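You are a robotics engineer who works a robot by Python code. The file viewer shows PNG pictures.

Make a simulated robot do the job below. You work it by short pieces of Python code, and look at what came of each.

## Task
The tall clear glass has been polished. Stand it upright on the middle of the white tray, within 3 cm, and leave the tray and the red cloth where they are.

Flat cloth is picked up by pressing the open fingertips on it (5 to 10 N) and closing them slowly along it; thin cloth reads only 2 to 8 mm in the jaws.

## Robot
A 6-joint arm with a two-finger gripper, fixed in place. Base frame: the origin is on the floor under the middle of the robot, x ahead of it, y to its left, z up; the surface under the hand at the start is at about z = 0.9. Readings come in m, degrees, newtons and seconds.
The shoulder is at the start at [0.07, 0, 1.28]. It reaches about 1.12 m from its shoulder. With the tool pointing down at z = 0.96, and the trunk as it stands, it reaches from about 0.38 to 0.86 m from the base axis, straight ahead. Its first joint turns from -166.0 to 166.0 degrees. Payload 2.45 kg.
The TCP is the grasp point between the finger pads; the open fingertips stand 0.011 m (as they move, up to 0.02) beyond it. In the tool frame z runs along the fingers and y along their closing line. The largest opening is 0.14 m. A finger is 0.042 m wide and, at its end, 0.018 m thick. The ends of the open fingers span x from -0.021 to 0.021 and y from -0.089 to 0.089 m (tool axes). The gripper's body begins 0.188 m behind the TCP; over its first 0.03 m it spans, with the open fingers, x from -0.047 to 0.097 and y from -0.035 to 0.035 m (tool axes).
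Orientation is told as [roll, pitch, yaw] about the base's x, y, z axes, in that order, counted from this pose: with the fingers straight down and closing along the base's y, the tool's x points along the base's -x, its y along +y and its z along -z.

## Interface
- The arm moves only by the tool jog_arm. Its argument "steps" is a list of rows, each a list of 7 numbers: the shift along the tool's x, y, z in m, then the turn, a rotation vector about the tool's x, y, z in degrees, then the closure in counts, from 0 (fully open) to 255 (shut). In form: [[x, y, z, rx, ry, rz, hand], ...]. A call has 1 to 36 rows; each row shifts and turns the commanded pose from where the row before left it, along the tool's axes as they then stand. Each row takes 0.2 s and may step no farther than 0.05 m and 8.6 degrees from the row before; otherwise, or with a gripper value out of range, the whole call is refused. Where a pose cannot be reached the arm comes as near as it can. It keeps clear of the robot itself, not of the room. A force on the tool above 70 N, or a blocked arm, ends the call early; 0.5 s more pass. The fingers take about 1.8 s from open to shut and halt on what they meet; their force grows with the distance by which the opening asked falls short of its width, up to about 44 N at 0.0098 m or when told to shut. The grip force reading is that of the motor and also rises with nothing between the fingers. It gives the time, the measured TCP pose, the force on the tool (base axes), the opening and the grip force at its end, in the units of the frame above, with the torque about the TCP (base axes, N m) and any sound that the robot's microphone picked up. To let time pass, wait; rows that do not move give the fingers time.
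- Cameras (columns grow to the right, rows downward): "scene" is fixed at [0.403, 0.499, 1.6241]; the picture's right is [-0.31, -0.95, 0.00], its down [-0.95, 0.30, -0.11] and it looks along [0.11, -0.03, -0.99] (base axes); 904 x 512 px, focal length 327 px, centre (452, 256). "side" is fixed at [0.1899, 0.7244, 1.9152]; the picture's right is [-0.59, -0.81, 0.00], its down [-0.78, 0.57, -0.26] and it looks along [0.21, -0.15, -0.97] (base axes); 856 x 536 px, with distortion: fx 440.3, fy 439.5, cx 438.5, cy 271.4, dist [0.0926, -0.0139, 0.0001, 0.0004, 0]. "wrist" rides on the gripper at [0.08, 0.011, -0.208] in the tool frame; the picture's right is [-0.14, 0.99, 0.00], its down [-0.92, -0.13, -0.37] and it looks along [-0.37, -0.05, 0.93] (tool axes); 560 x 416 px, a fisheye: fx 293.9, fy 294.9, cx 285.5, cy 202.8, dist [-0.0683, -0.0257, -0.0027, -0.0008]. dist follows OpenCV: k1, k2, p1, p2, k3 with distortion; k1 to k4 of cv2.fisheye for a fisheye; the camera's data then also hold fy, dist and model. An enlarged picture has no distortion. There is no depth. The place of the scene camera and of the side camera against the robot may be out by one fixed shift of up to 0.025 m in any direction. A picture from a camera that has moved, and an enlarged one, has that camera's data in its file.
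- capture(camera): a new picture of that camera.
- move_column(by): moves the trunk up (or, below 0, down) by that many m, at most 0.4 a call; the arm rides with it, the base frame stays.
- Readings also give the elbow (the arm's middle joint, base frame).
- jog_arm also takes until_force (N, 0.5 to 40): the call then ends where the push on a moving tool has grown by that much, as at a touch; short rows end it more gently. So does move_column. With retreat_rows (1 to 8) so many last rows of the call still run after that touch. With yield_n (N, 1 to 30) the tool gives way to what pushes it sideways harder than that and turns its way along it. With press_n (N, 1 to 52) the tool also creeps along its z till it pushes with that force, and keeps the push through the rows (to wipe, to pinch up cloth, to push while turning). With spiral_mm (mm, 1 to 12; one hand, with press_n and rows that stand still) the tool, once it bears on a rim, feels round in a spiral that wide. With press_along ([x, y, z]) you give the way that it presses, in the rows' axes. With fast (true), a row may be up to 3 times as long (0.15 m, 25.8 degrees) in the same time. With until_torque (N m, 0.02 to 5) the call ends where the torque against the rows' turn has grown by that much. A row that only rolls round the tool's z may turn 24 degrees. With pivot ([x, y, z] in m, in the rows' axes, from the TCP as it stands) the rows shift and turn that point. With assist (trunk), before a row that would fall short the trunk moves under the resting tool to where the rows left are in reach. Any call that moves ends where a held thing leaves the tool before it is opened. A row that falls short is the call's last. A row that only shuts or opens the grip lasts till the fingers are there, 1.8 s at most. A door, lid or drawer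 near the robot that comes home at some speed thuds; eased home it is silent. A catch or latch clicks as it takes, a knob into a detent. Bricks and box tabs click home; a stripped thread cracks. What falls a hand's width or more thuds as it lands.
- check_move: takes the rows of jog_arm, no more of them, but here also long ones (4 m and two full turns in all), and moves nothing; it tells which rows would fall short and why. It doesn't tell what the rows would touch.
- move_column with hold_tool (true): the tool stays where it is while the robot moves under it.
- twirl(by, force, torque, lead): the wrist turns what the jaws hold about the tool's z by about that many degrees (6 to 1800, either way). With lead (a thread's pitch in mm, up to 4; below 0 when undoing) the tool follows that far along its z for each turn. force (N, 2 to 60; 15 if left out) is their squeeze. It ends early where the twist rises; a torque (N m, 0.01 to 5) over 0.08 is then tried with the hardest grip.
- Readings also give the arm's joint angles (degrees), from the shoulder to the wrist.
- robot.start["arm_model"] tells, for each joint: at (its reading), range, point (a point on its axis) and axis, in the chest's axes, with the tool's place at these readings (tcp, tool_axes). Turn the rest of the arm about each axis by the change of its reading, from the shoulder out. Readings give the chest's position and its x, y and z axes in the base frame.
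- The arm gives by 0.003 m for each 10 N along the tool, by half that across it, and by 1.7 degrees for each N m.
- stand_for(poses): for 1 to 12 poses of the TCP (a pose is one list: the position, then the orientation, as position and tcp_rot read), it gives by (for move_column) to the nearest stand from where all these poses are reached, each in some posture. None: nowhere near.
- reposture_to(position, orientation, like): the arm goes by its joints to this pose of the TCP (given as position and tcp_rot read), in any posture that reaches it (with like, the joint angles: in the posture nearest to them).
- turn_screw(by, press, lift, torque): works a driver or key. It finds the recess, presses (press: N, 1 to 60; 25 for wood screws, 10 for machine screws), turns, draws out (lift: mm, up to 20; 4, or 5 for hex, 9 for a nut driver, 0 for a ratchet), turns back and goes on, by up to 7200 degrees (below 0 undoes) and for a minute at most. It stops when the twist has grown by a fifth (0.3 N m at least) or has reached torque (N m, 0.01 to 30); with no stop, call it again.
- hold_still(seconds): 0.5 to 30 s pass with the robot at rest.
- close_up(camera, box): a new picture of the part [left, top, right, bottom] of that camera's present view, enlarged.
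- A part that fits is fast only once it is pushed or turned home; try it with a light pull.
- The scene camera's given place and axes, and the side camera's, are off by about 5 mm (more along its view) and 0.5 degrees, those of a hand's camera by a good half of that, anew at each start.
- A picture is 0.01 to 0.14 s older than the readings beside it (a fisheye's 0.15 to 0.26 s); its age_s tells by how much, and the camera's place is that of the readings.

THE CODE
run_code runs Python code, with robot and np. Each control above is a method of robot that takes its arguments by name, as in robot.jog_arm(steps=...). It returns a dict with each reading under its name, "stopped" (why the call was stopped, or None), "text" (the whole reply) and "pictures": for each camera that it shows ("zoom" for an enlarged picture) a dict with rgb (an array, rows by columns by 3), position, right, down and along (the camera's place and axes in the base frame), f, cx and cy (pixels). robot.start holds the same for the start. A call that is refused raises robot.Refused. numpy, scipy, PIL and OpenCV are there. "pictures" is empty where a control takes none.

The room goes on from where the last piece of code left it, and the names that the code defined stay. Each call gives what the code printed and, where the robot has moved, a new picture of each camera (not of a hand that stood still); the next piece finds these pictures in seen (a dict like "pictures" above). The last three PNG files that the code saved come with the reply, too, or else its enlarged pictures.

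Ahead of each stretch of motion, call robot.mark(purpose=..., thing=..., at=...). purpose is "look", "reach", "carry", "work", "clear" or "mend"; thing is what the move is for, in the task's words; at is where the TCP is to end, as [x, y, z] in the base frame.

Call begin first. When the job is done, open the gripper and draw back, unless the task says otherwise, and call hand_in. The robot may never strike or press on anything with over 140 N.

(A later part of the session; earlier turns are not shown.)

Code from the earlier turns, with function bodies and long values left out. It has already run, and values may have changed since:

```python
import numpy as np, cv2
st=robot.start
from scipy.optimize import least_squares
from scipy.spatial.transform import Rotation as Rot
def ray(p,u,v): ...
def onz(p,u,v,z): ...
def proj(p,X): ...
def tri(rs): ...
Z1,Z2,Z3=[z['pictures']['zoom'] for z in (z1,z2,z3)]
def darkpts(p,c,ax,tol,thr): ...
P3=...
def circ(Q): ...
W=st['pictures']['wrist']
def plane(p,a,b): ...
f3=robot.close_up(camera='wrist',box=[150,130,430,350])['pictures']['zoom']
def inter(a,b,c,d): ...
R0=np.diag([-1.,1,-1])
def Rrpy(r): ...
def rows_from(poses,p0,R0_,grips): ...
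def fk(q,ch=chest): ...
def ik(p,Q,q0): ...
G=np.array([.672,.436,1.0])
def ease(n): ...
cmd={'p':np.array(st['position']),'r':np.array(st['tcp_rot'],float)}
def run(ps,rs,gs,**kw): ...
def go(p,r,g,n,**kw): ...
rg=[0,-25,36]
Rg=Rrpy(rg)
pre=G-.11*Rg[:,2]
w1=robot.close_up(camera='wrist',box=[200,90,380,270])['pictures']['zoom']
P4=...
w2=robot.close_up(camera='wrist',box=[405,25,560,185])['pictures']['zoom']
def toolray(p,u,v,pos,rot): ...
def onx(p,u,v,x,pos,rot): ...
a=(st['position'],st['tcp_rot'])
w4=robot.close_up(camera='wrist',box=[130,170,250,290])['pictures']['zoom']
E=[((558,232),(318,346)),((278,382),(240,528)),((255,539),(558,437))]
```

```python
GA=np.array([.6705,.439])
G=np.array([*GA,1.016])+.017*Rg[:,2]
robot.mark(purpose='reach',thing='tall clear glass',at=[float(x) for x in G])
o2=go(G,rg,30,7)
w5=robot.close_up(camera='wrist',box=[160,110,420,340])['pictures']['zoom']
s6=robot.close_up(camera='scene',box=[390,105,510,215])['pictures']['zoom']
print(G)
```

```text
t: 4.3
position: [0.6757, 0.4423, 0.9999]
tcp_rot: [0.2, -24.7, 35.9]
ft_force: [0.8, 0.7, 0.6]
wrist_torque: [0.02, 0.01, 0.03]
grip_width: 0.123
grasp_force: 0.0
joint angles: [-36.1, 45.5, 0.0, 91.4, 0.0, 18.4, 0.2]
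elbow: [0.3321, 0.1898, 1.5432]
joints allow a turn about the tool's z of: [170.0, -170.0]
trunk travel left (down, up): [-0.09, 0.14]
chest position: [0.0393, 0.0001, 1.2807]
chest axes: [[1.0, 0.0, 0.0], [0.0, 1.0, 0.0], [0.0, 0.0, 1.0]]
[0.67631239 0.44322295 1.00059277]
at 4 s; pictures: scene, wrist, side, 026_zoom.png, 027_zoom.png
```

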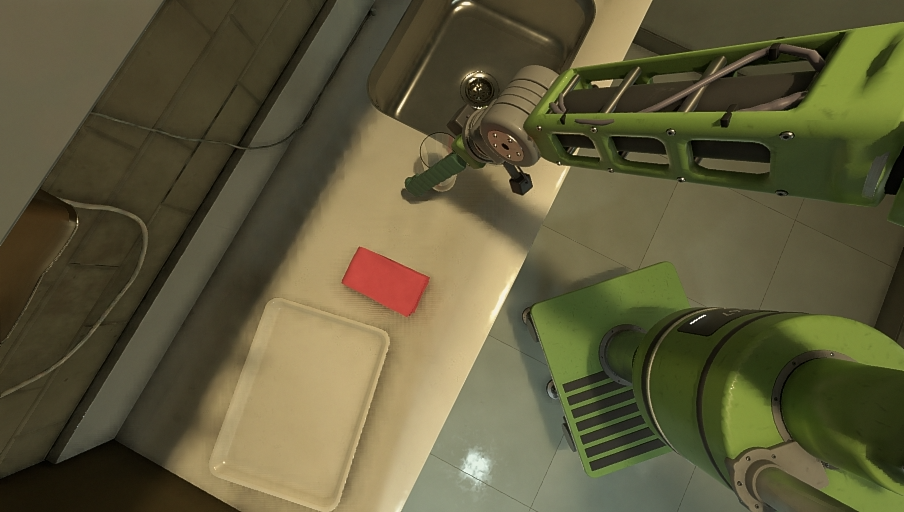

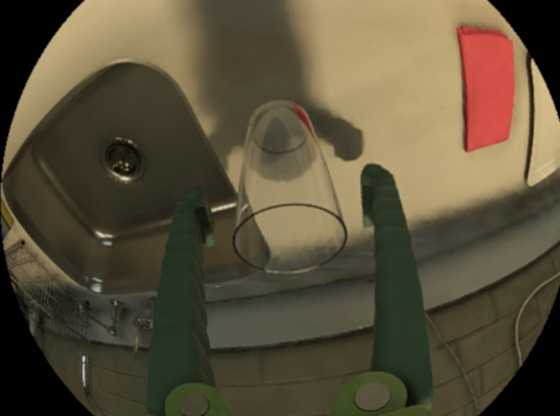

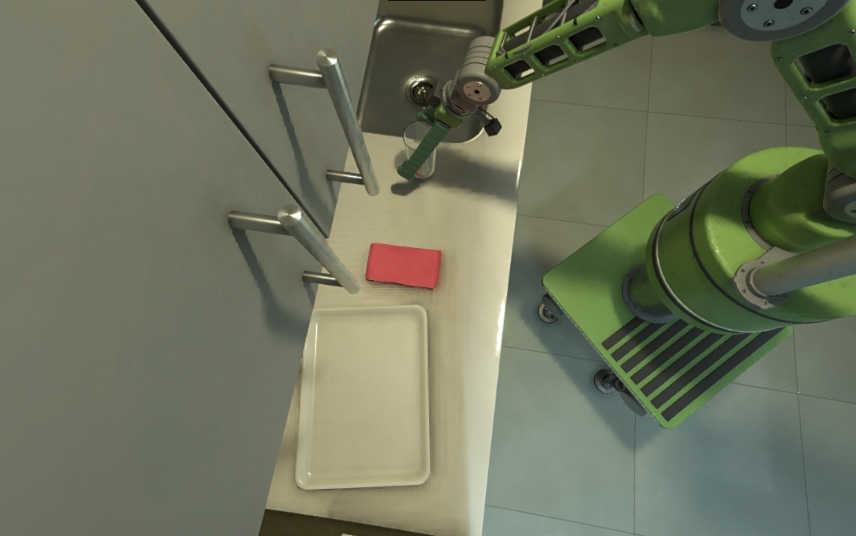

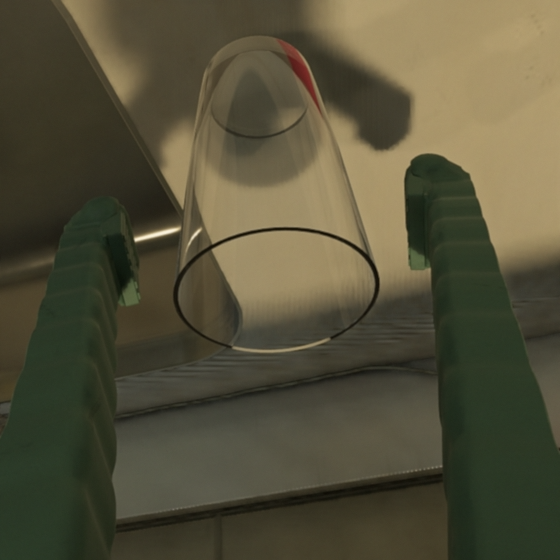

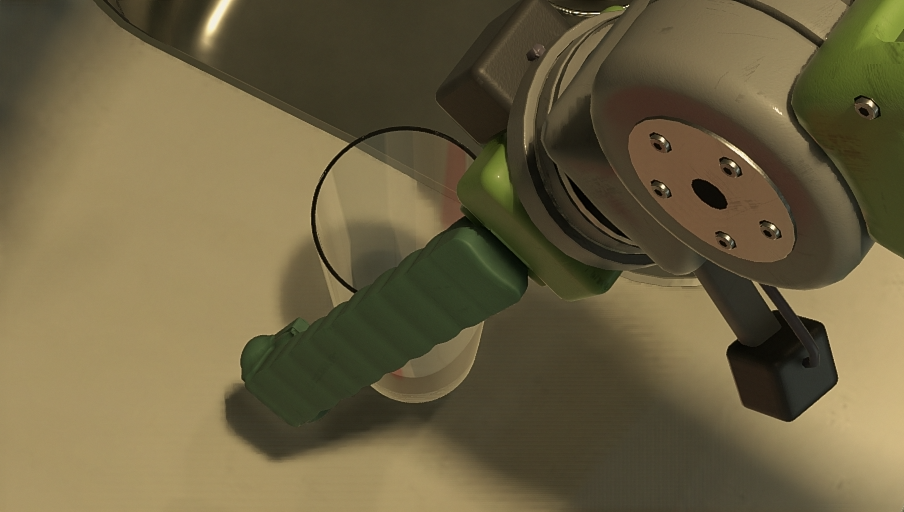

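```python
P5=np.array([(175,295),(186,265),(215,243),(250,231),(285,229),(325,234),(360,252),(378,283),(365,315),(332,339),(280,351),(232,348),(195,331)])
for z in (1.04,1.045,1.05,1.055): print(z,circ(np.array([onz(w5,*q,z) for q in P5])))
robot.mark(purpose='reach',thing='tall clear glass',at=[float(x) for x in G])
o3=robot.jog_arm(steps=[[0,0,0,0,0,0,132]]*3);print(o3['text'])
w6=robot.close_up(camera='wrist',box=[160,110,420,340])['pictures']['zoom']
```

```text
1.04 (array([0.6764, 0.4444]), np.float64(0.0385), np.float64(0.00036))
1.045 (array([0.6706, 0.4407]), np.float64(0.0368), np.float64(0.00034))
1.05 (array([0.6647, 0.437 ]), np.float64(0.0352), np.float64(0.00033))
1.055 (array([0.6588, 0.4333]), np.float64(0.0335), np.float64(0.00031))
t: 6.2
position: [0.676, 0.4426, 1.0004]
tcp_rot: [-0.1, -24.9, 36.2]
ft_force: [-0.7, 0.8, 0.7]
mean force: [-0.19, 0.34, 0.46]
wrist_torque: [0.01, 0.03, -0.04]
grip_width: 0.0772
grasp_force: 37.1
joint angles: [-36.2, 45.4, 0.0, 91.6, -0.5, 18.1, 0.6]
elbow: [0.3306, 0.1957, 1.5446]
joints allow a turn about the tool's z of: [170.0, -170.0]
trunk travel left (down, up): [-0.09, 0.14]
chest position: [0.0392, 0.0001, 1.2807]
chest axes: [[1.0, 0.0, 0.0001], [0.0, 1.0, 0.0], [-0.0001, 0.0, 1.0]]
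at 6 s; pictures: scene, wrist, side, 030_zoom.png
```

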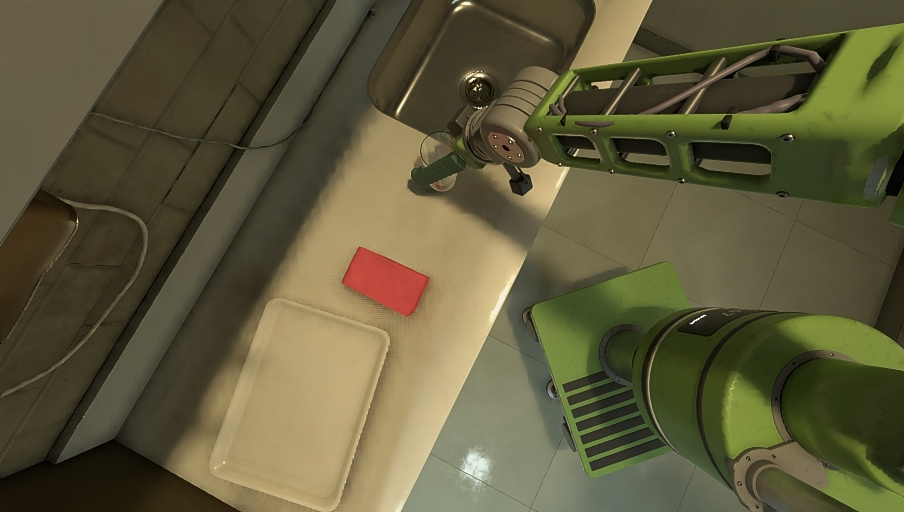

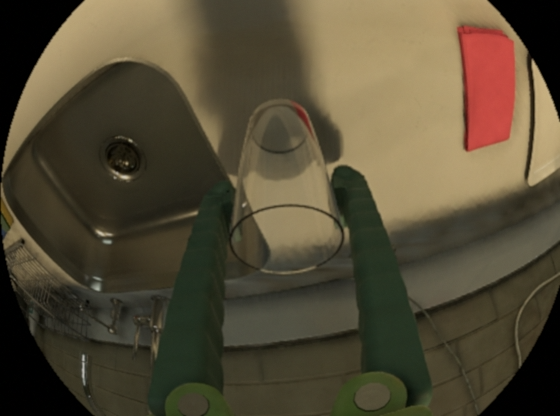

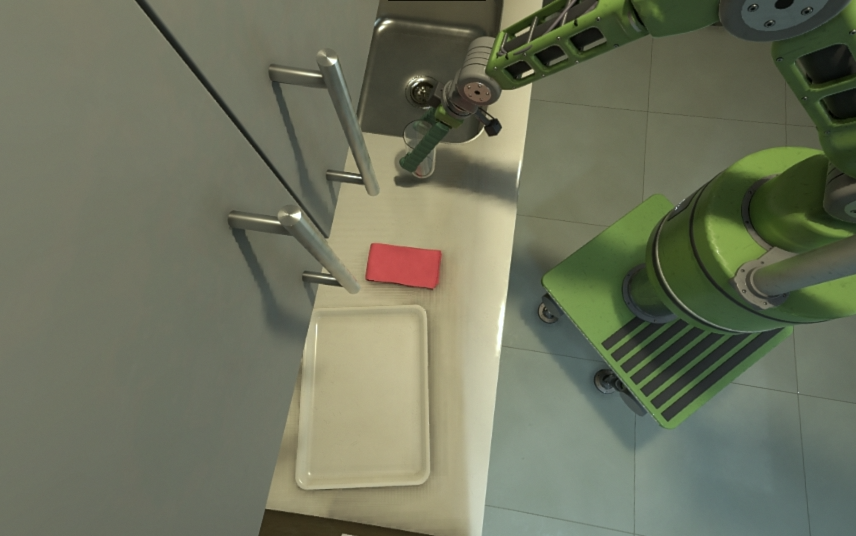

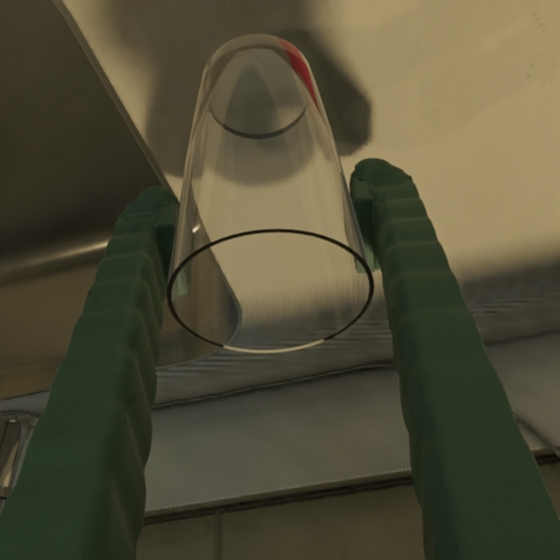

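```python
T=np.array([.306,.865,1.035]);sh=np.array([.07,0])
a0,a1=[np.arctan2(*(p[:2]-sh)[::-1]) for p in (G,T)];r0,r1=[np.linalg.norm(p[:2]-sh) for p in (G,T)]
sm=lambda x:0.5-0.5*np.cos(np.pi*np.clip(x,0,1))
n=26;ps=[];rs=[]
for i in range(1,n+1):
    s=sm((i-2)/(n-2));a=a0+s*(a1-a0);r=r0+s*(r1-r0)
    z=G[2]+.06*sm(i/5)+(T[2]-G[2]-.06)*sm((i-19)/7)
    ps.append([sh[0]+r*np.cos(a),r*np.sin(a),z]);rs.append([0,-25,36+s*38.5])
robot.mark(purpose='carry',thing='tall clear glass',at=[float(x) for x in T])
o4=run(ps,rs,[132]*n)
w7=robot.close_up(camera='wrist',box=[160,110,420,340])['pictures']['zoom']
w8=robot.close_up(camera='wrist',box=[70,0,490,300])['pictures']['zoom']
s8=robot.close_up(camera='scene',box=[190,230,450,512])['pictures']['zoom']
```

```text
t: 8.2
position: [0.6419, 0.5193, 1.0586]
tcp_rot: [-0.3, -25.1, 41.9]
ft_force: [0.5, 0.7, 0.2]
wrist_torque: [-0.03, -0.01, -0.02]
grip_width: 0.0676
grasp_force: 0.1
joint angles: [-42.5, 43.0, 0.0, 85.7, -1.2, 26.2, 1.6]
elbow: [0.303, 0.211, 1.5597]
joints allow a turn about the tool's z of: [170.0, -170.0]
trunk travel left (down, up): [-0.09, 0.14]
chest position: [0.0392, 0.0001, 1.2807]
chest axes: [[1.0, -0.0001, 0.0001], [0.0001, 1.0, -0.0001], [-0.0001, 0.0001, 1.0]]
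stopped in row 9: the held thing left the tool; the commanded pose is now the measured one
at 8 s; pictures: scene, wrist, side, 033_zoom.png, 034_zoom.png, 035_zoom.png
```

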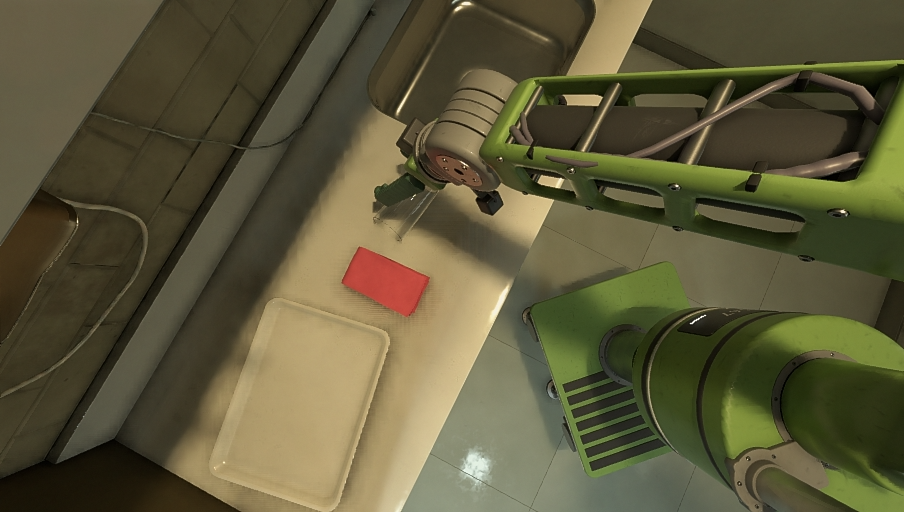

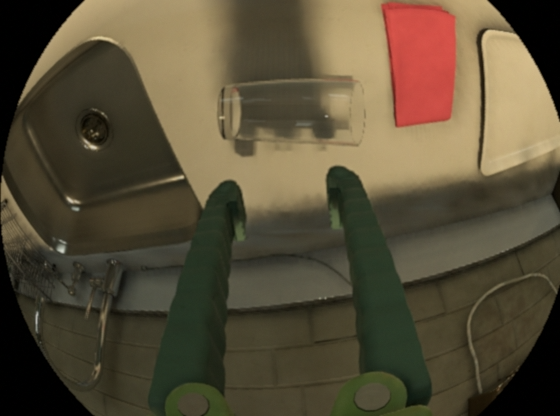

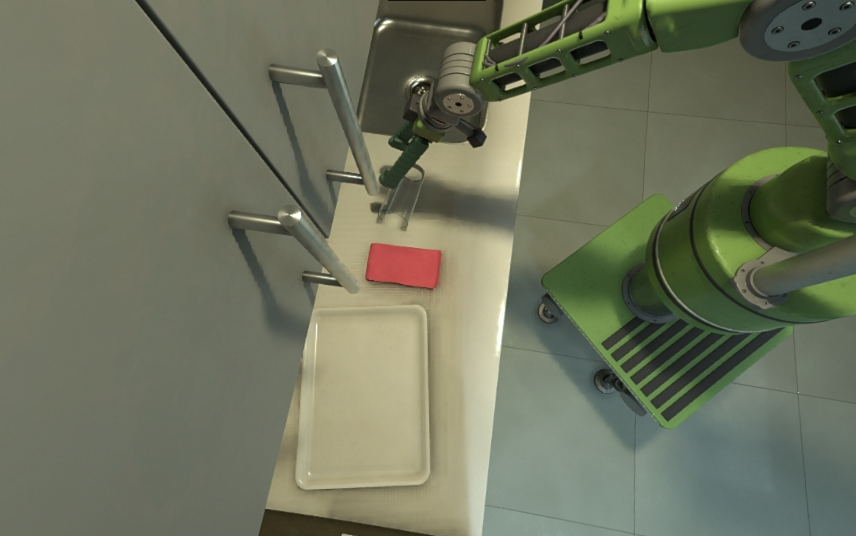

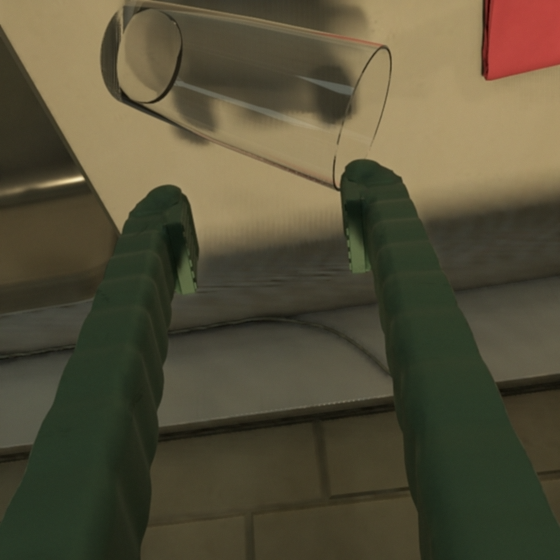

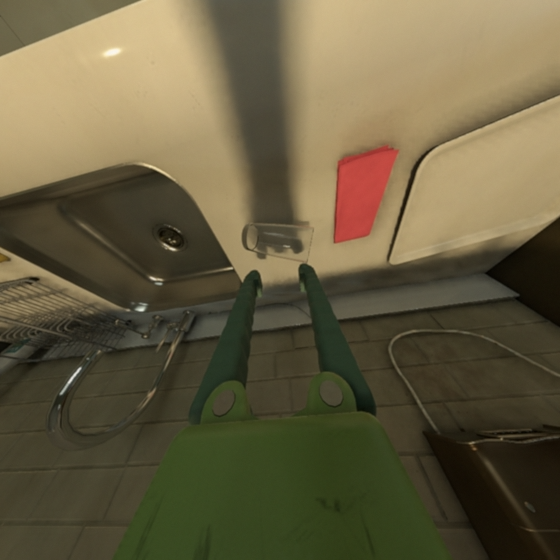

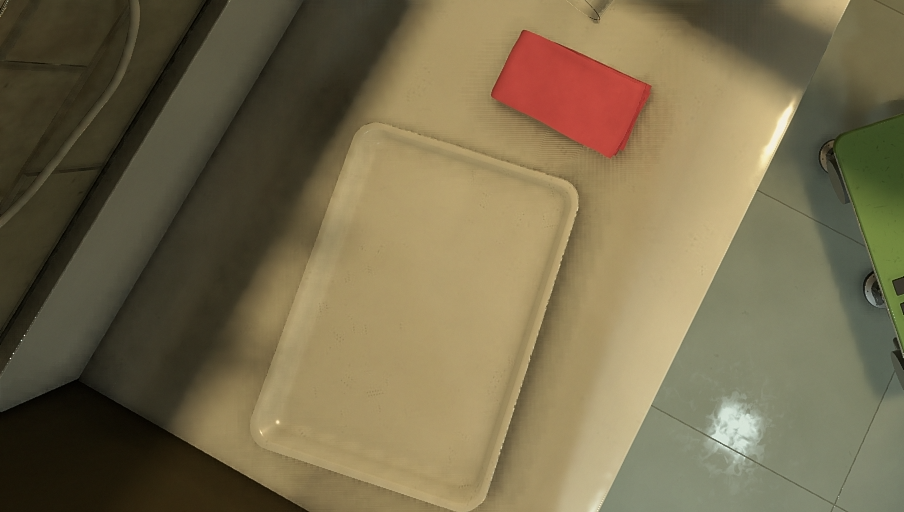

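```python
c1=robot.close_up(camera='wrist',box=[190,20,410,200]);print(c1['text'])
c2=robot.close_up(camera='side',box=[340,140,480,260]);print(c2['text'])
import time;time.sleep(.5)
c3=robot.close_up(camera='wrist',box=[190,20,410,200]);print(c3['text'])
```

```text
1.92 times; it has an f, cx and cy of its own
4.50 times; it has an f, cx and cy of its own
1.92 times; it has an f, cx and cy of its own
at 9 s; pictures: 037_zoom.png, 038_zoom.png, 039_zoom.png
```

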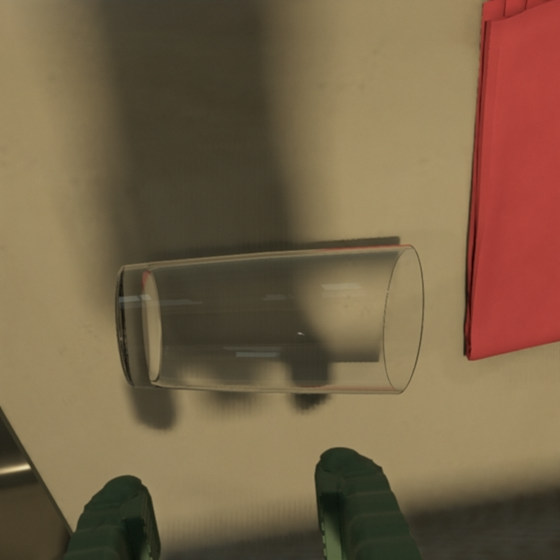

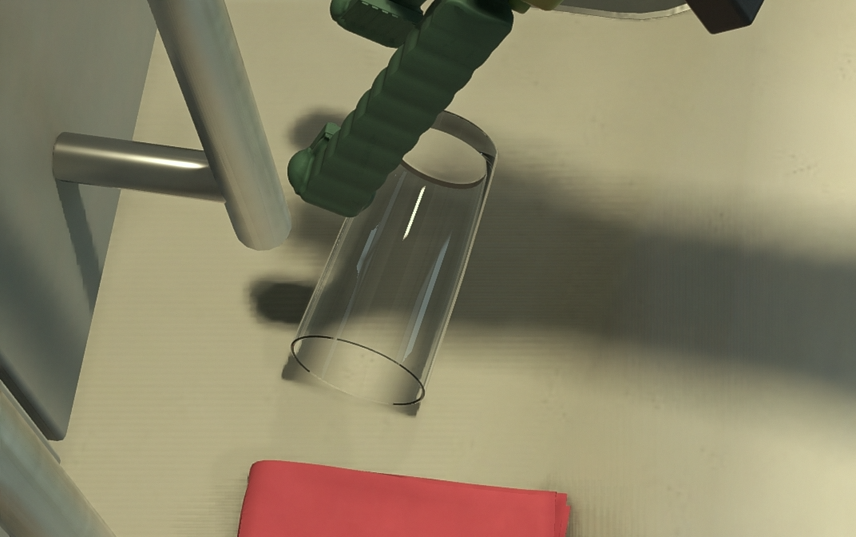

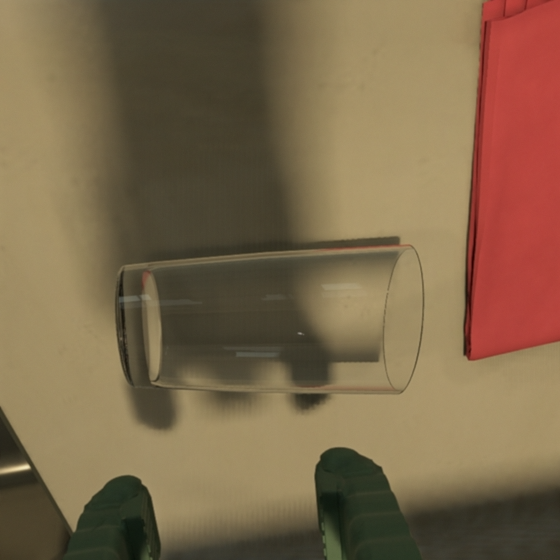

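```python
C1=c1['pictures']['zoom'];C2=c2['pictures']['zoom']
def circle3(c,a,r,n=360):
    a=a/np.linalg.norm(a);u=np.cross(a,[0.3,0.2,1]);u/=np.linalg.norm(u);v=np.cross(a,u)
    t=np.linspace(0,2*np.pi,n)[:,None];return c+r*(np.cos(t)*u+np.sin(t)*v)
def cres(p,pts,c,a,r):
    a=a/np.linalg.norm(a);Q=proj(p,circle3(c,a,r,720));out=[]
    for q in pts:
        i=np.argmin(np.linalg.norm(Q[:-1]-q,axis=1));t=Q[i+1]-Q[i-1 if i else -2];t/=np.linalg.norm(t)
        out.append(t[0]*(q[1]-Q[i,1])-t[1]*(q[0]-Q[i,0]))
    return np.array(out)
H,RT,RB=.145,.0368,.0303
def axis(az,el): az,el=np.radians([az,el]);return np.array([np.cos(el)*np.cos(az),np.cos(el)*np.sin(az),np.sin(el)])
def fitglass(p,rim,base,x0):
    def f(x):
        a=axis(x[3],x[4]);return np.r_[cres(p,rim,x[:3]+H*a,a,RT),cres(p,base,x[:3],a,RB)]
    s=least_squares(f,x0,x_scale=[.01,.01,.01,5,5],diff_step=1e-4);return s.x,np.abs(s.fun).mean()
rim=np.array([(408,245),(419,265),(424,310),(417,362),(400,393),(388,375),(384,330),(392,275)])
base=np.array([(123,266),(117,285),(116,315),(120,355),(131,386)])
xl,e=fitglass(C1,rim,base,[.65,.46,.93,137,2]);print('lying',xl.round(4),e,'mouth',(xl[:3]+H*axis(*xl[3:])).round(4))
rim=np.array([(385,46),(391,65),(383,110),(362,165),(338,188),(334,165),(345,115),(365,68)])
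base=np.array([(118,12),(105,32),(101,58),(106,85),(120,101)])
xf,e=fitglass(w7,rim,base,[.65,.46,.93,137,25]);print('falling',xf.round(4),e,w7['age_s'])
print('side: mouth',onz(C2,358,370,.9368).round(4),'base',onz(C2,446,138,.9303).round(4))
p1=robot.close_up(camera='wrist',box=[195,165,275,245])['pictures']['zoom']
p2=robot.close_up(camera='wrist',box=[305,155,385,235])['pictures']['zoom']
p3=robot.close_up(camera='side',box=[365,115,445,195])['pictures']['zoom']
```

```text
lying [  0.6632   0.4737   0.9308 125.9435   3.0618] 0.4510053745895458 mouth [0.5782 0.591  0.9385]
falling [  0.6013   0.4616   1.0495 166.0115  58.1839] 8.066837245378833 0.179
side: mouth [0.5564 0.5841 0.9368] base [0.6414 0.4671 0.9303]
at 9 s; pictures: 040_zoom.png, 041_zoom.png, 042_zoom.png
```

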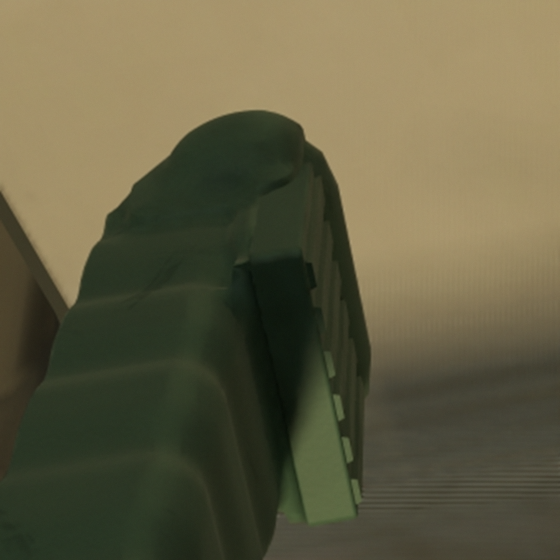

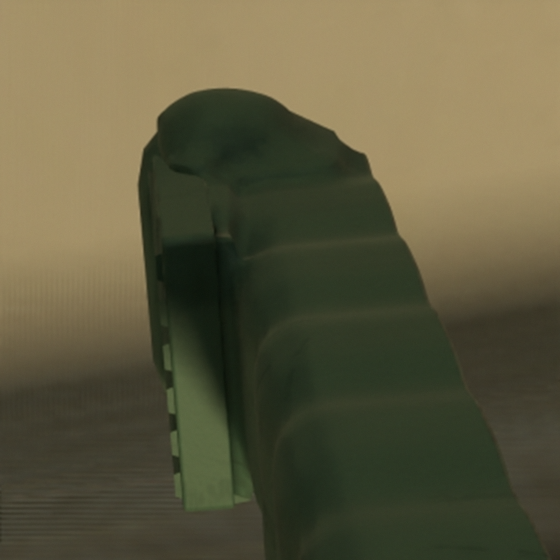

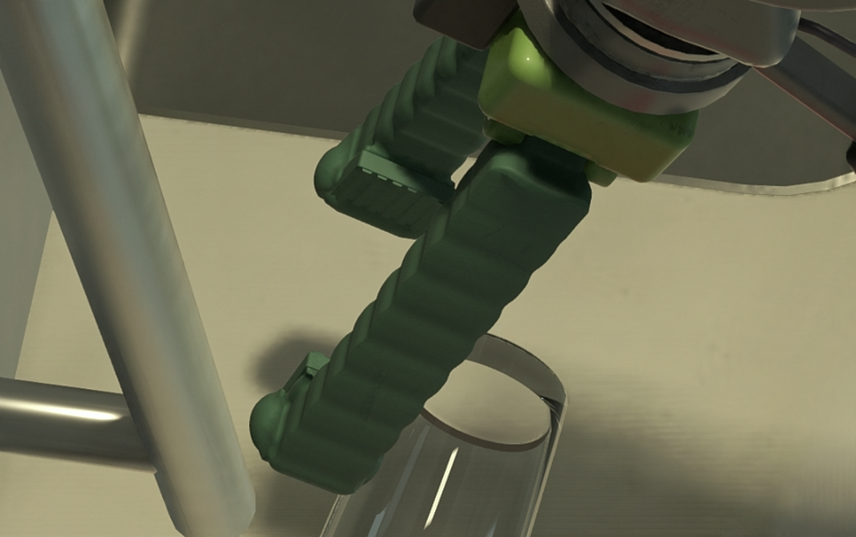

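```python
rest=robot.capture(camera='wrist');print(rest['text'])
a=(o4['position'],o4['tcp_rot'])
def camtool(p):
    q=dict(p);R=Rrpy(st['tcp_rot'])
    q['position']=R.T@(W['position']-np.array(st['position']))
    for k in('right','down','along'): q[k]=R.T@W[k]
    return q
def tx(p,u,v,x):
    o,d=ray(camtool(p),u,v);return (o+d*(x-o[0])/d[0]).round(4)
for h in (.018,.02,.021):
    print(h,'L',tx(p1,303,257,h),tx(p1,357,515,-h),'outer',tx(p1,250,262,h),'tip',tx(p1,308,165,h),'fingertip far',tx(p1,371,352,-h))
    print(h,'R',tx(p2,162,245,h),tx(p2,183,510,-h),'outer',tx(p2,215,238,h),'tip',tx(p2,155,160,h),'fingertip far',tx(p2,152,355,-h))
print('open',tx(w4,341,185,.02),tx(w4,381,332,-.02),tx(w4,338,135,.02))
print('shank at 0.0772',[tx(w6,*q,-.018) for q in ((165,295),(160,330),(156,380),(150,470),(383,285),(392,330),(400,400),(420,500))])
print('pivot',tx(W,194,404,.02),tx(W,372,397,.02))
R3=Rrpy(o3['tcp_rot']);print('rim centre in tool',R3.T@(np.array([.6706,.4407,1.045])-o3['position']))
P6=np.array([(168,293),(180,264),(210,244),(245,233),(280,231),(320,236),(355,254),(373,284),(360,316),(325,340),(275,351),(224,346),(188,329)])
print(circ(np.array([onz(w6,*q,1.045) for q in P6])))
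```

```text
taken
0.018 L [ 0.018  -0.0274 -0.0406] [-0.018  -0.0313 -0.0242] outer [ 0.018  -0.0325 -0.0401] tip [ 0.018  -0.0312 -0.0126] fingertip far [-0.018  -0.0352  0.0195]
0.018 R [ 0.018   0.0304 -0.0398] [-0.018   0.032  -0.0245] outer [ 0.018   0.0354 -0.0397] tip [ 0.018   0.0334 -0.0133] fingertip far [-0.018   0.0345  0.0186]
0.02 L [ 0.02   -0.0261 -0.046 ] [-0.02   -0.0322 -0.0204] outer [ 0.02   -0.031  -0.0456] tip [ 0.02   -0.0299 -0.0189] fingertip far [-0.02   -0.0362  0.0242]
0.02 R [ 0.02    0.0298 -0.0453] [-0.02    0.0324 -0.0207] outer [ 0.02    0.0346 -0.0452] tip [ 0.02    0.0327 -0.0196] fingertip far [-0.02    0.035   0.0233]
0.021 L [ 0.021  -0.0255 -0.0488] [-0.021  -0.0326 -0.0185] outer [ 0.021  -0.0303 -0.0483] tip [ 0.021  -0.0292 -0.0221] fingertip far [-0.021  -0.0367  0.0265]
0.021 R [ 0.021   0.0295 -0.048 ] [-0.021   0.0326 -0.0188] outer [ 0.021   0.0342 -0.048 ] tip [ 0.021   0.0324 -0.0228] fingertip far [-0.021   0.0352  0.0256]
open [ 0.02   -0.0519 -0.0513] [-0.02   -0.0621 -0.0265] [ 0.02   -0.0601 -0.0263]
shank at 0.0772 [array([-0.018 , -0.0439, -0.0238]), array([-0.018 , -0.0408, -0.0499]), array([-0.018 , -0.0365, -0.0784]), array([-0.018 , -0.0308, -0.1133]), array([-0.018 ,  0.0418, -0.037 ]), array([-0.018 ,  0.0386, -0.0665]), array([-0.018 ,  0.0335, -0.0986]), array([-0.018 ,  0.0305, -0.1289])]
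pivot [ 0.02   -0.0184 -0.1785] [ 0.02    0.0225 -0.1789]
rim centre in tool [-0.01380784  0.00158141 -0.04276415]
(array([0.6729, 0.4398]), np.float64(0.0369), np.float64(0.00043))
at 9 s; pictures: none, as the robot has not moved
```

```python
def rpy_of(R): return Rot.from_matrix(R@R0.T).as_euler('xyz',degrees=True)
def RV(v,deg): return Rot.from_rotvec(np.array(v)/np.linalg.norm(v)*np.radians(deg)).as_matrix()
def slerp(A,B,s): return A@Rot.from_rotvec(s*Rot.from_matrix(A.T@B).as_rotvec()).as_matrix()
B=np.array([.6632,.4737,.9310]);az=126.;ah=axis(az,0);aa=axis(az,2.6);nn=np.cross(ah,[0,0,1])
alpha,gam=20,3
Rg2=RV(aa,-gam)@Rrpy([0,alpha,az]);print('tool z',Rg2[:,2],'outward part',Rg2[:,2]@nn,nn,rpy_of(Rg2))
M=B+.066*aa;G2=M+.005*Rg2[:,2];pre2=G2-.085*Rg2[:,2]
p0,Rc=np.array(o4['position']),Rrpy(o4['tcp_rot'])
poses=[(p0+s*(pre2-p0),slerp(Rc,Rg2,s)) for s in (.25,.5,.75,1)]+[(G2,Rg2),(G2+[0,0,.015],Rg2)]
for e in (20,40,60,87.4):
    Q=RV(nn,e)@Rg2;h=.066*np.sin(np.radians(e+2.6))+.0303*np.cos(np.radians(e+2.6))
    poses.append((np.array([*M[:2],.9+h+.015])+.005*Q[:,2],Q))
Ru=Q;print('axis after',RV(nn,87.4)@aa,rpy_of(Ru))
Tc=np.array([.304,.858])
for s,z in ((.3,1.01),(.6,1.01),(1,1.0),(1,.97)):
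    Q=RV([0,0,1],-8*s)@Ru;poses.append((np.array([*(M[:2]+s*(Tc-M[:2])),z])+.005*Q[:,2],Q))
poses.append((poses[-1][0]-.13*Q[:,2]+[0,0,.03],Q))
q=np.array(o4['joint angles'])
for p,Q in poses:
    q,e=ik(p,Q,q);pts=fk(q)[2];print(p.round(3),q.round(0),round(e,3),'elbow',pts[3].round(2),'wrist',pts[5].round(2),'cam',(p+Q@[.1,.011,-.19]).round(3))
print(robot.check_move(steps=rows_from(poses,p0,Rc,[30]*len(poses)))['text'])
print('lowest tip',min((G2+Rg2@[x,y,.009])[2]-.009 for x in(-.012,.012) for y in(-.043,.043)))
```

```text
tool z [ 0.24015748 -0.24834647 -0.9384287 ] outward part 0.04831708952586365 [ 0.80901699  0.58778525 -0.        ] [ -3.1887868   19.96792413 124.77384093]
axis after [ 3.42307725e-17 -1.11193751e-16  1.00000000e+00] [-1.27222187e-14 -6.74000000e+01  1.23000000e+02]
[0.633 0.526 1.046] [-44.  48.   0.  75.  -3.  40. -17.] 0.0 elbow [0.31 0.23 1.53] wrist [0.56 0.47 1.35] cam [0.537 0.412 1.201]
[0.624 0.533 1.034] [-47.  54.   0.  63.  -8.  54. -33.] 0.0 elbow [0.32 0.26 1.49] wrist [0.56 0.52 1.35] cam [0.567 0.429 1.213]
[0.614 0.54  1.021] [-50.  61.   0.  52. -14.  66. -49.] 0.0 elbow [0.32 0.29 1.45] wrist [0.55 0.58 1.33] cam [0.592 0.463 1.221]
[0.605 0.547 1.009] [-54.  68.   0.  41. -21.  75. -65.] 0.0 elbow [0.31 0.32 1.4 ] wrist [0.53 0.63 1.31] cam [0.604 0.51  1.221]
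[0.626 0.526 0.929] [-52.  73.  -0.  43. -22.  68. -65.] 0.0 elbow [0.32 0.32 1.36] wrist [0.55 0.61 1.23] cam [0.625 0.489 1.141]
[0.626 0.526 0.944] [-52.  72.  -0.  43. -22.  69. -65.] 0.0 elbow [0.32 0.32 1.37] wrist [0.55 0.61 1.24] cam [0.625 0.489 1.156]
[0.625 0.527 0.963] [-44.  64.  -0.  54.  -0.  60. -81.] 0.0 elbow [0.35 0.27 1.43] wrist [0.61 0.52 1.28] cam [0.665 0.434 1.153]
[0.624 0.529 0.977] [ -35.   63.   -0.   56.   23.   60. -101.] 0.0 elbow [0.39 0.23 1.43] wrist [0.68 0.43 1.28] cam [0.699 0.387 1.121]
[0.623 0.53  0.984] [ -28.   69.    0.   53.   44.   69. -116.] 0.0 elbow [0.42 0.19 1.39] wrist [0.73 0.35 1.23] cam [0.721 0.357 1.065]
[0.622 0.531 0.979] [ -22.   87.    0.   34.   65.   88. -123.] 0.0 elbow [0.46 0.15 1.27] wrist [0.78 0.28 1.1 ] cam [0.729 0.346 0.96 ]
[0.526 0.63  1.008] [ -32.   73.    0.   61.   74.   74. -131.] 0.0 elbow [0.42 0.22 1.37] wrist [0.68 0.38 1.13] cam [0.625 0.441 0.989]
[0.43  0.73  1.008] [ -43.   69.    0.   70.   85.   64. -135.] 0.0 elbow [0.36 0.28 1.39] wrist [0.57 0.47 1.13] cam [0.521 0.536 0.989]
[0.302 0.862 0.998] [ -59.   71.    0.   67.   99.   51. -134.] 0.0 elbow [0.28 0.35 1.38] wrist [0.43 0.59 1.12] cam [0.382 0.664 0.979]
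[0.302 0.862 0.968] [ -59.   74.    0.   65.  100.   51. -136.] 0.0 elbow [0.28 0.35 1.35] wrist [0.43 0.59 1.09] cam [0.382 0.664 0.949]
[0.353 0.753 1.048] [ -50.   59.    0.   85.   96.   57. -141.] 0.0 elbow [0.31 0.29 1.46] wrist [0.48 0.49 1.17] cam [0.433 0.555 1.029]
every row is in reach
lowest tip 0.905509897769785
at 9 s; pictures: scene, wrist, side
```

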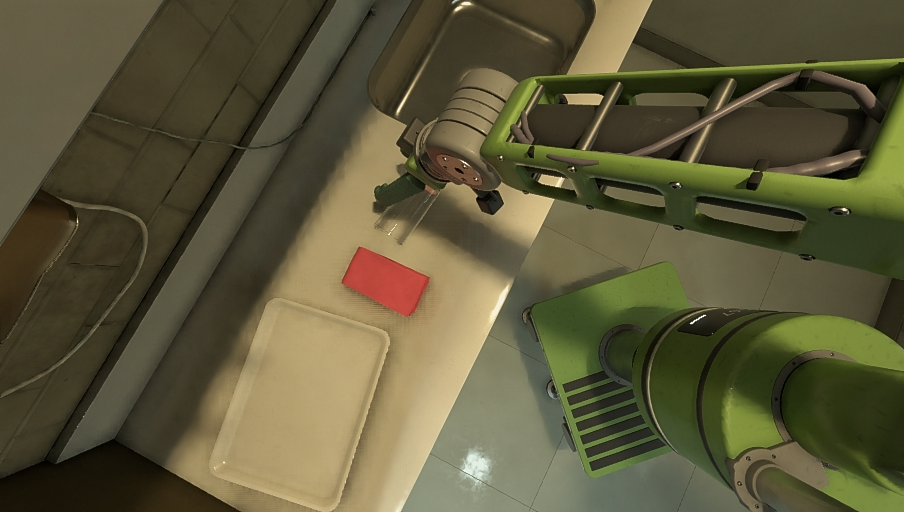

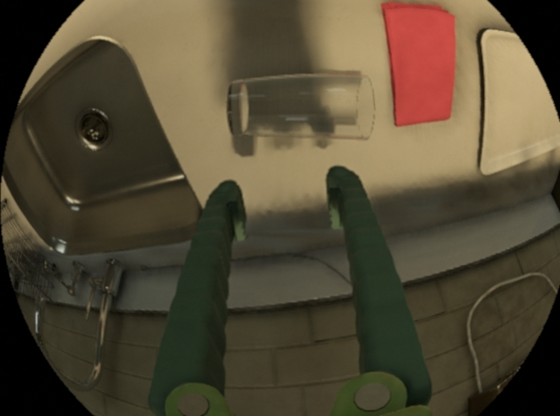

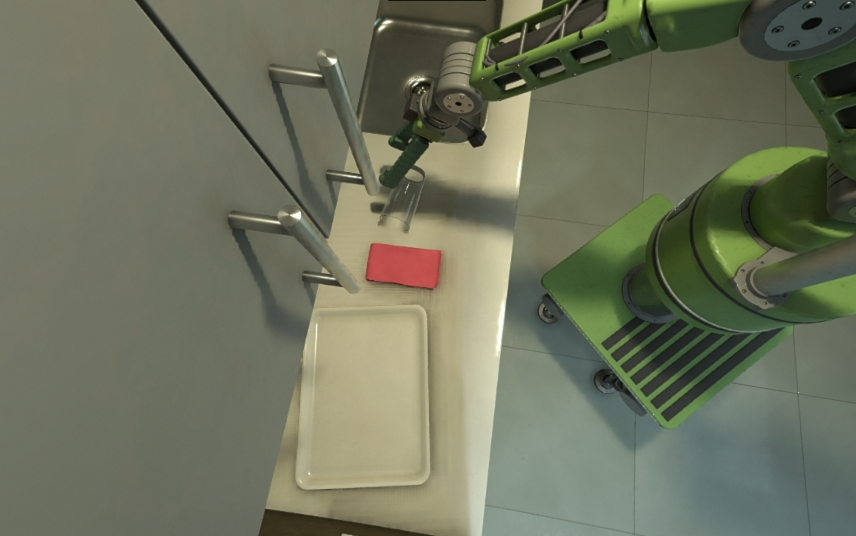

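```python
cur={'p':np.array(o4['position']),'R':Rrpy(o4['tcp_rot'])}
def runR(poses,gs,**kw):
    out=robot.jog_arm(steps=rows_from(poses,cur['p'],cur['R'],gs),**kw)
    if out['stopped']: cur['p'],cur['R']=np.array(out['position']),Rrpy(out['tcp_rot'])
    else: cur['p'],cur['R']=poses[-1]
    print(out['text']);return out
def goR(p,Q,g,n,hold=0,**kw):
    P=[(cur['p']+s*(p-cur['p']),slerp(cur['R'],Q,s)) for s in ease(n)];P+=[P[-1]]*hold
    return runR(P,[g]*len(P),**kw)
low=min((cur['p']+s*(pre2-cur['p'])+slerp(cur['R'],Rg2,s)@[x,y,.018])[2] for s in ease(14) for x in(-.021,.021) for y in(-.082,.082));print('lowest',low)
assert low>.976
robot.mark(purpose='mend',thing='tall clear glass',at=[float(x) for x in pre2])
o5=goR(pre2,Rg2,30,17)
w9=robot.close_up(camera='wrist',box=[160,40,420,300])['pictures']['zoom']
```

```text
lowest 0.9807180313253991
t: 12.4
position: [0.6058, 0.5474, 1.009]
tcp_rot: [-3.3, 20.0, 124.4]
ft_force: [0.2, 0.6, -0.2]
wrist_torque: [-0.01, -0.01, 0.01]
grip_width: 0.1236
grasp_force: 0.1
joint angles: [-53.8, 68.5, 0.0, 40.4, -20.6, 75.7, -65.3]
elbow: [0.307, 0.3229, 1.3969]
joints allow a turn about the tool's z of: [230.0, -100.0]
trunk travel left (down, up): [-0.09, 0.14]
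chest position: [0.0395, 0.0002, 1.2807]
chest axes: [[1.0, 0.0, -0.0002], [0.0, 1.0, -0.0001], [0.0002, 0.0001, 1.0]]
at 12 s; pictures: scene, wrist, side, 047_zoom.png
```

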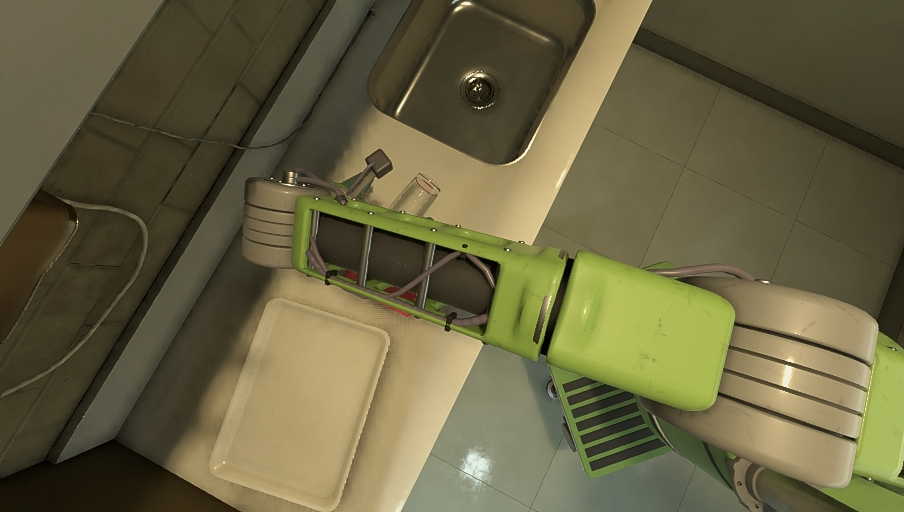

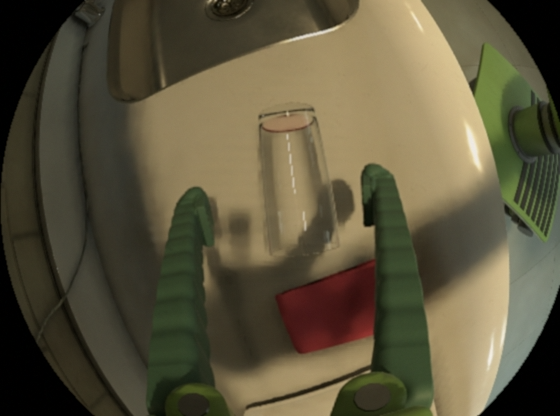

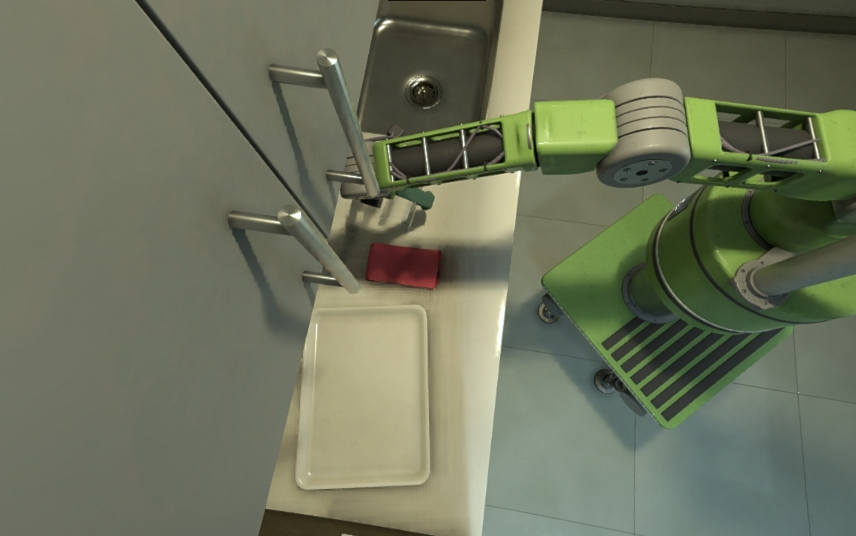

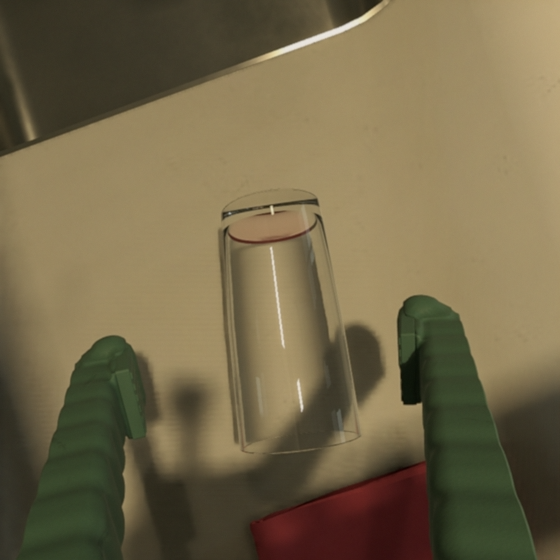

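```python
bl,br=onz(w9,222,211,.9305),onz(w9,319,200,.9305);ml,mr=onz(w9,242,450,.937),onz(w9,361,435,.937)
b,m=(bl+br)/2,(ml+mr)/2
print(b.round(4),m.round(4),np.linalg.norm(bl-br),np.linalg.norm(ml-mr),np.linalg.norm(m-b),np.degrees(np.arctan2(*(m-b)[1::-1])))
Mn=b+.066*(m-b)/np.linalg.norm(m-b);print('M',M.round(4),Mn.round(4),'diff in tool',(Rg2.T@(Mn-M)).round(4))
```

```text
[0.6553 0.4717 0.9305] [0.5698 0.5901 0.937 ] 0.059987278285727336 0.07292213618641798 0.14619915414579535 125.82518423773807
M [0.6244 0.527  0.934 ] [0.6167 0.5251 0.9334] diff in tool [-0.0029  0.0074 -0.0009]
at 12 s; pictures: none, as the robot has not moved
```

```python
M=M-.0062*nn+.001*ah;M[2]=.9335
G2=M+.006*Rg2[:,2]
robot.mark(purpose='mend',thing='tall clear glass',at=[float(x) for x in G2])
o6=goR(G2,Rg2,60,8,hold=2)
w10=robot.close_up(camera='wrist',box=[160,60,420,320])['pictures']['zoom']
```

```text
t: 14.5
position: [0.6197, 0.5243, 0.9268]
tcp_rot: [-3.3, 20.0, 124.8]
ft_force: [0.2, -0.1, 0.3]
mean force: [-0.13, -0.36, -0.45]
wrist_torque: [0.02, 0.03, 0.03]
grip_width: 0.1077
grasp_force: 0.0
joint angles: [-51.9, 72.0, 0.0, 45.7, -22.0, 66.7, -64.0]
elbow: [0.3204, 0.3217, 1.3727]
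joints allow a turn about the tool's z of: [230.0, -100.0]
trunk travel left (down, up): [-0.09, 0.14]
chest position: [0.0392, 0.0, 1.2807]
chest axes: [[1.0, 0.0, 0.0001], [0.0, 1.0, 0.0], [-0.0001, 0.0, 1.0]]
at 15 s; pictures: scene, wrist, side, 050_zoom.png
```

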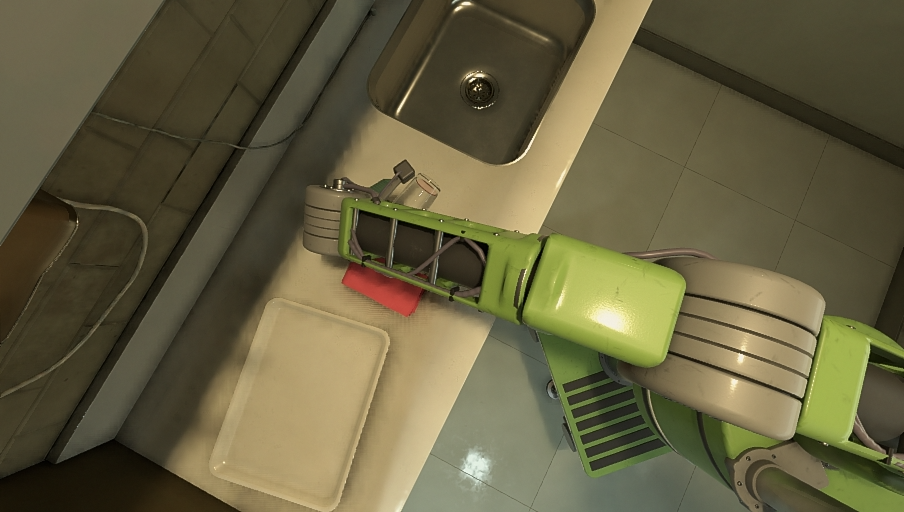

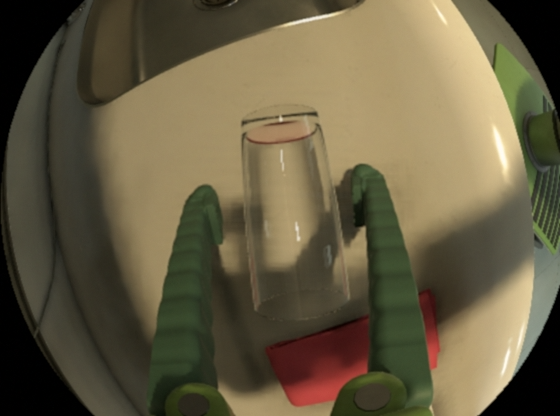

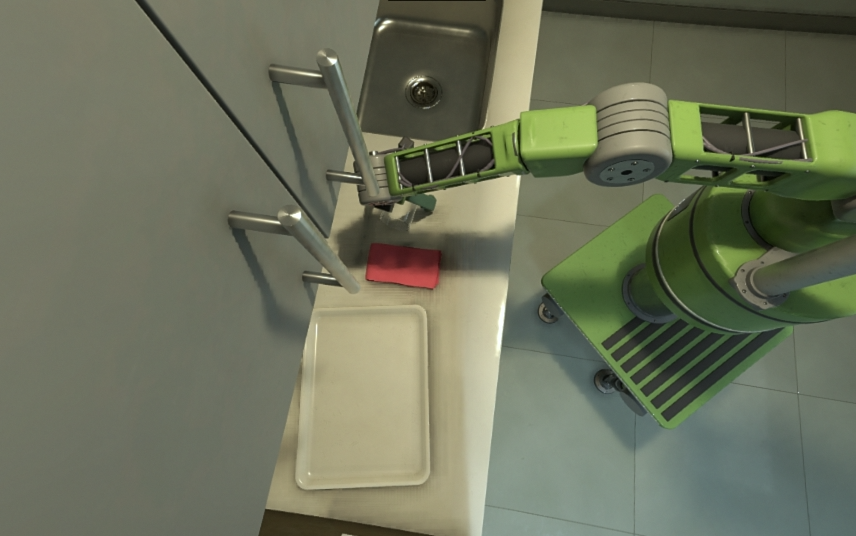

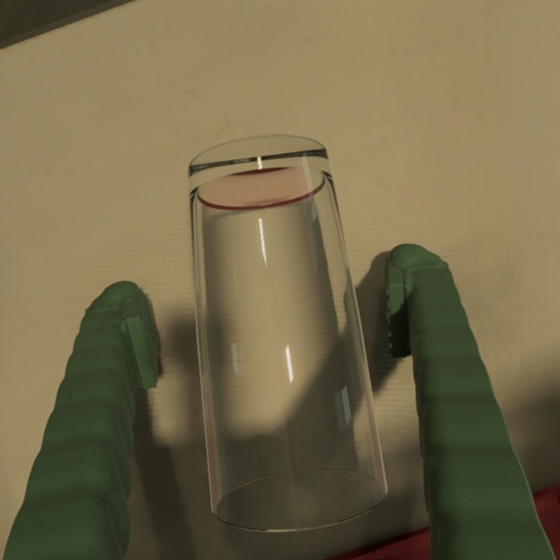

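```python
robot.mark(purpose='mend',thing='tall clear glass',at=[float(x) for x in G2])
o7=robot.jog_arm(steps=[[0,0,0,0,0,0,170]]*3);print(o7['text'])
w11=robot.close_up(camera='wrist',box=[160,60,420,320])['pictures']['zoom']
```

```text
t: 16.5
position: [0.6203, 0.5249, 0.9286]
tcp_rot: [-3.2, 20.0, 124.8]
ft_force: [-0.7, -0.6, 0.5]
mean force: [-0.18, -0.07, 0.12]
wrist_torque: [0.09, 0.06, 0.05]
grip_width: 0.0726
grasp_force: 43.3
joint angles: [-52.0, 72.1, 0.0, 45.3, -21.9, 67.0, -64.1]
elbow: [0.3199, 0.3207, 1.3721]
joints allow a turn about the tool's z of: [230.0, -100.0]
trunk travel left (down, up): [-0.09, 0.14]
chest position: [0.0393, 0.0001, 1.2807]
chest axes: [[1.0, 0.0, 0.0], [0.0, 1.0, 0.0], [0.0, 0.0, 1.0]]
at 17 s; pictures: scene, wrist, side, 053_zoom.png
```

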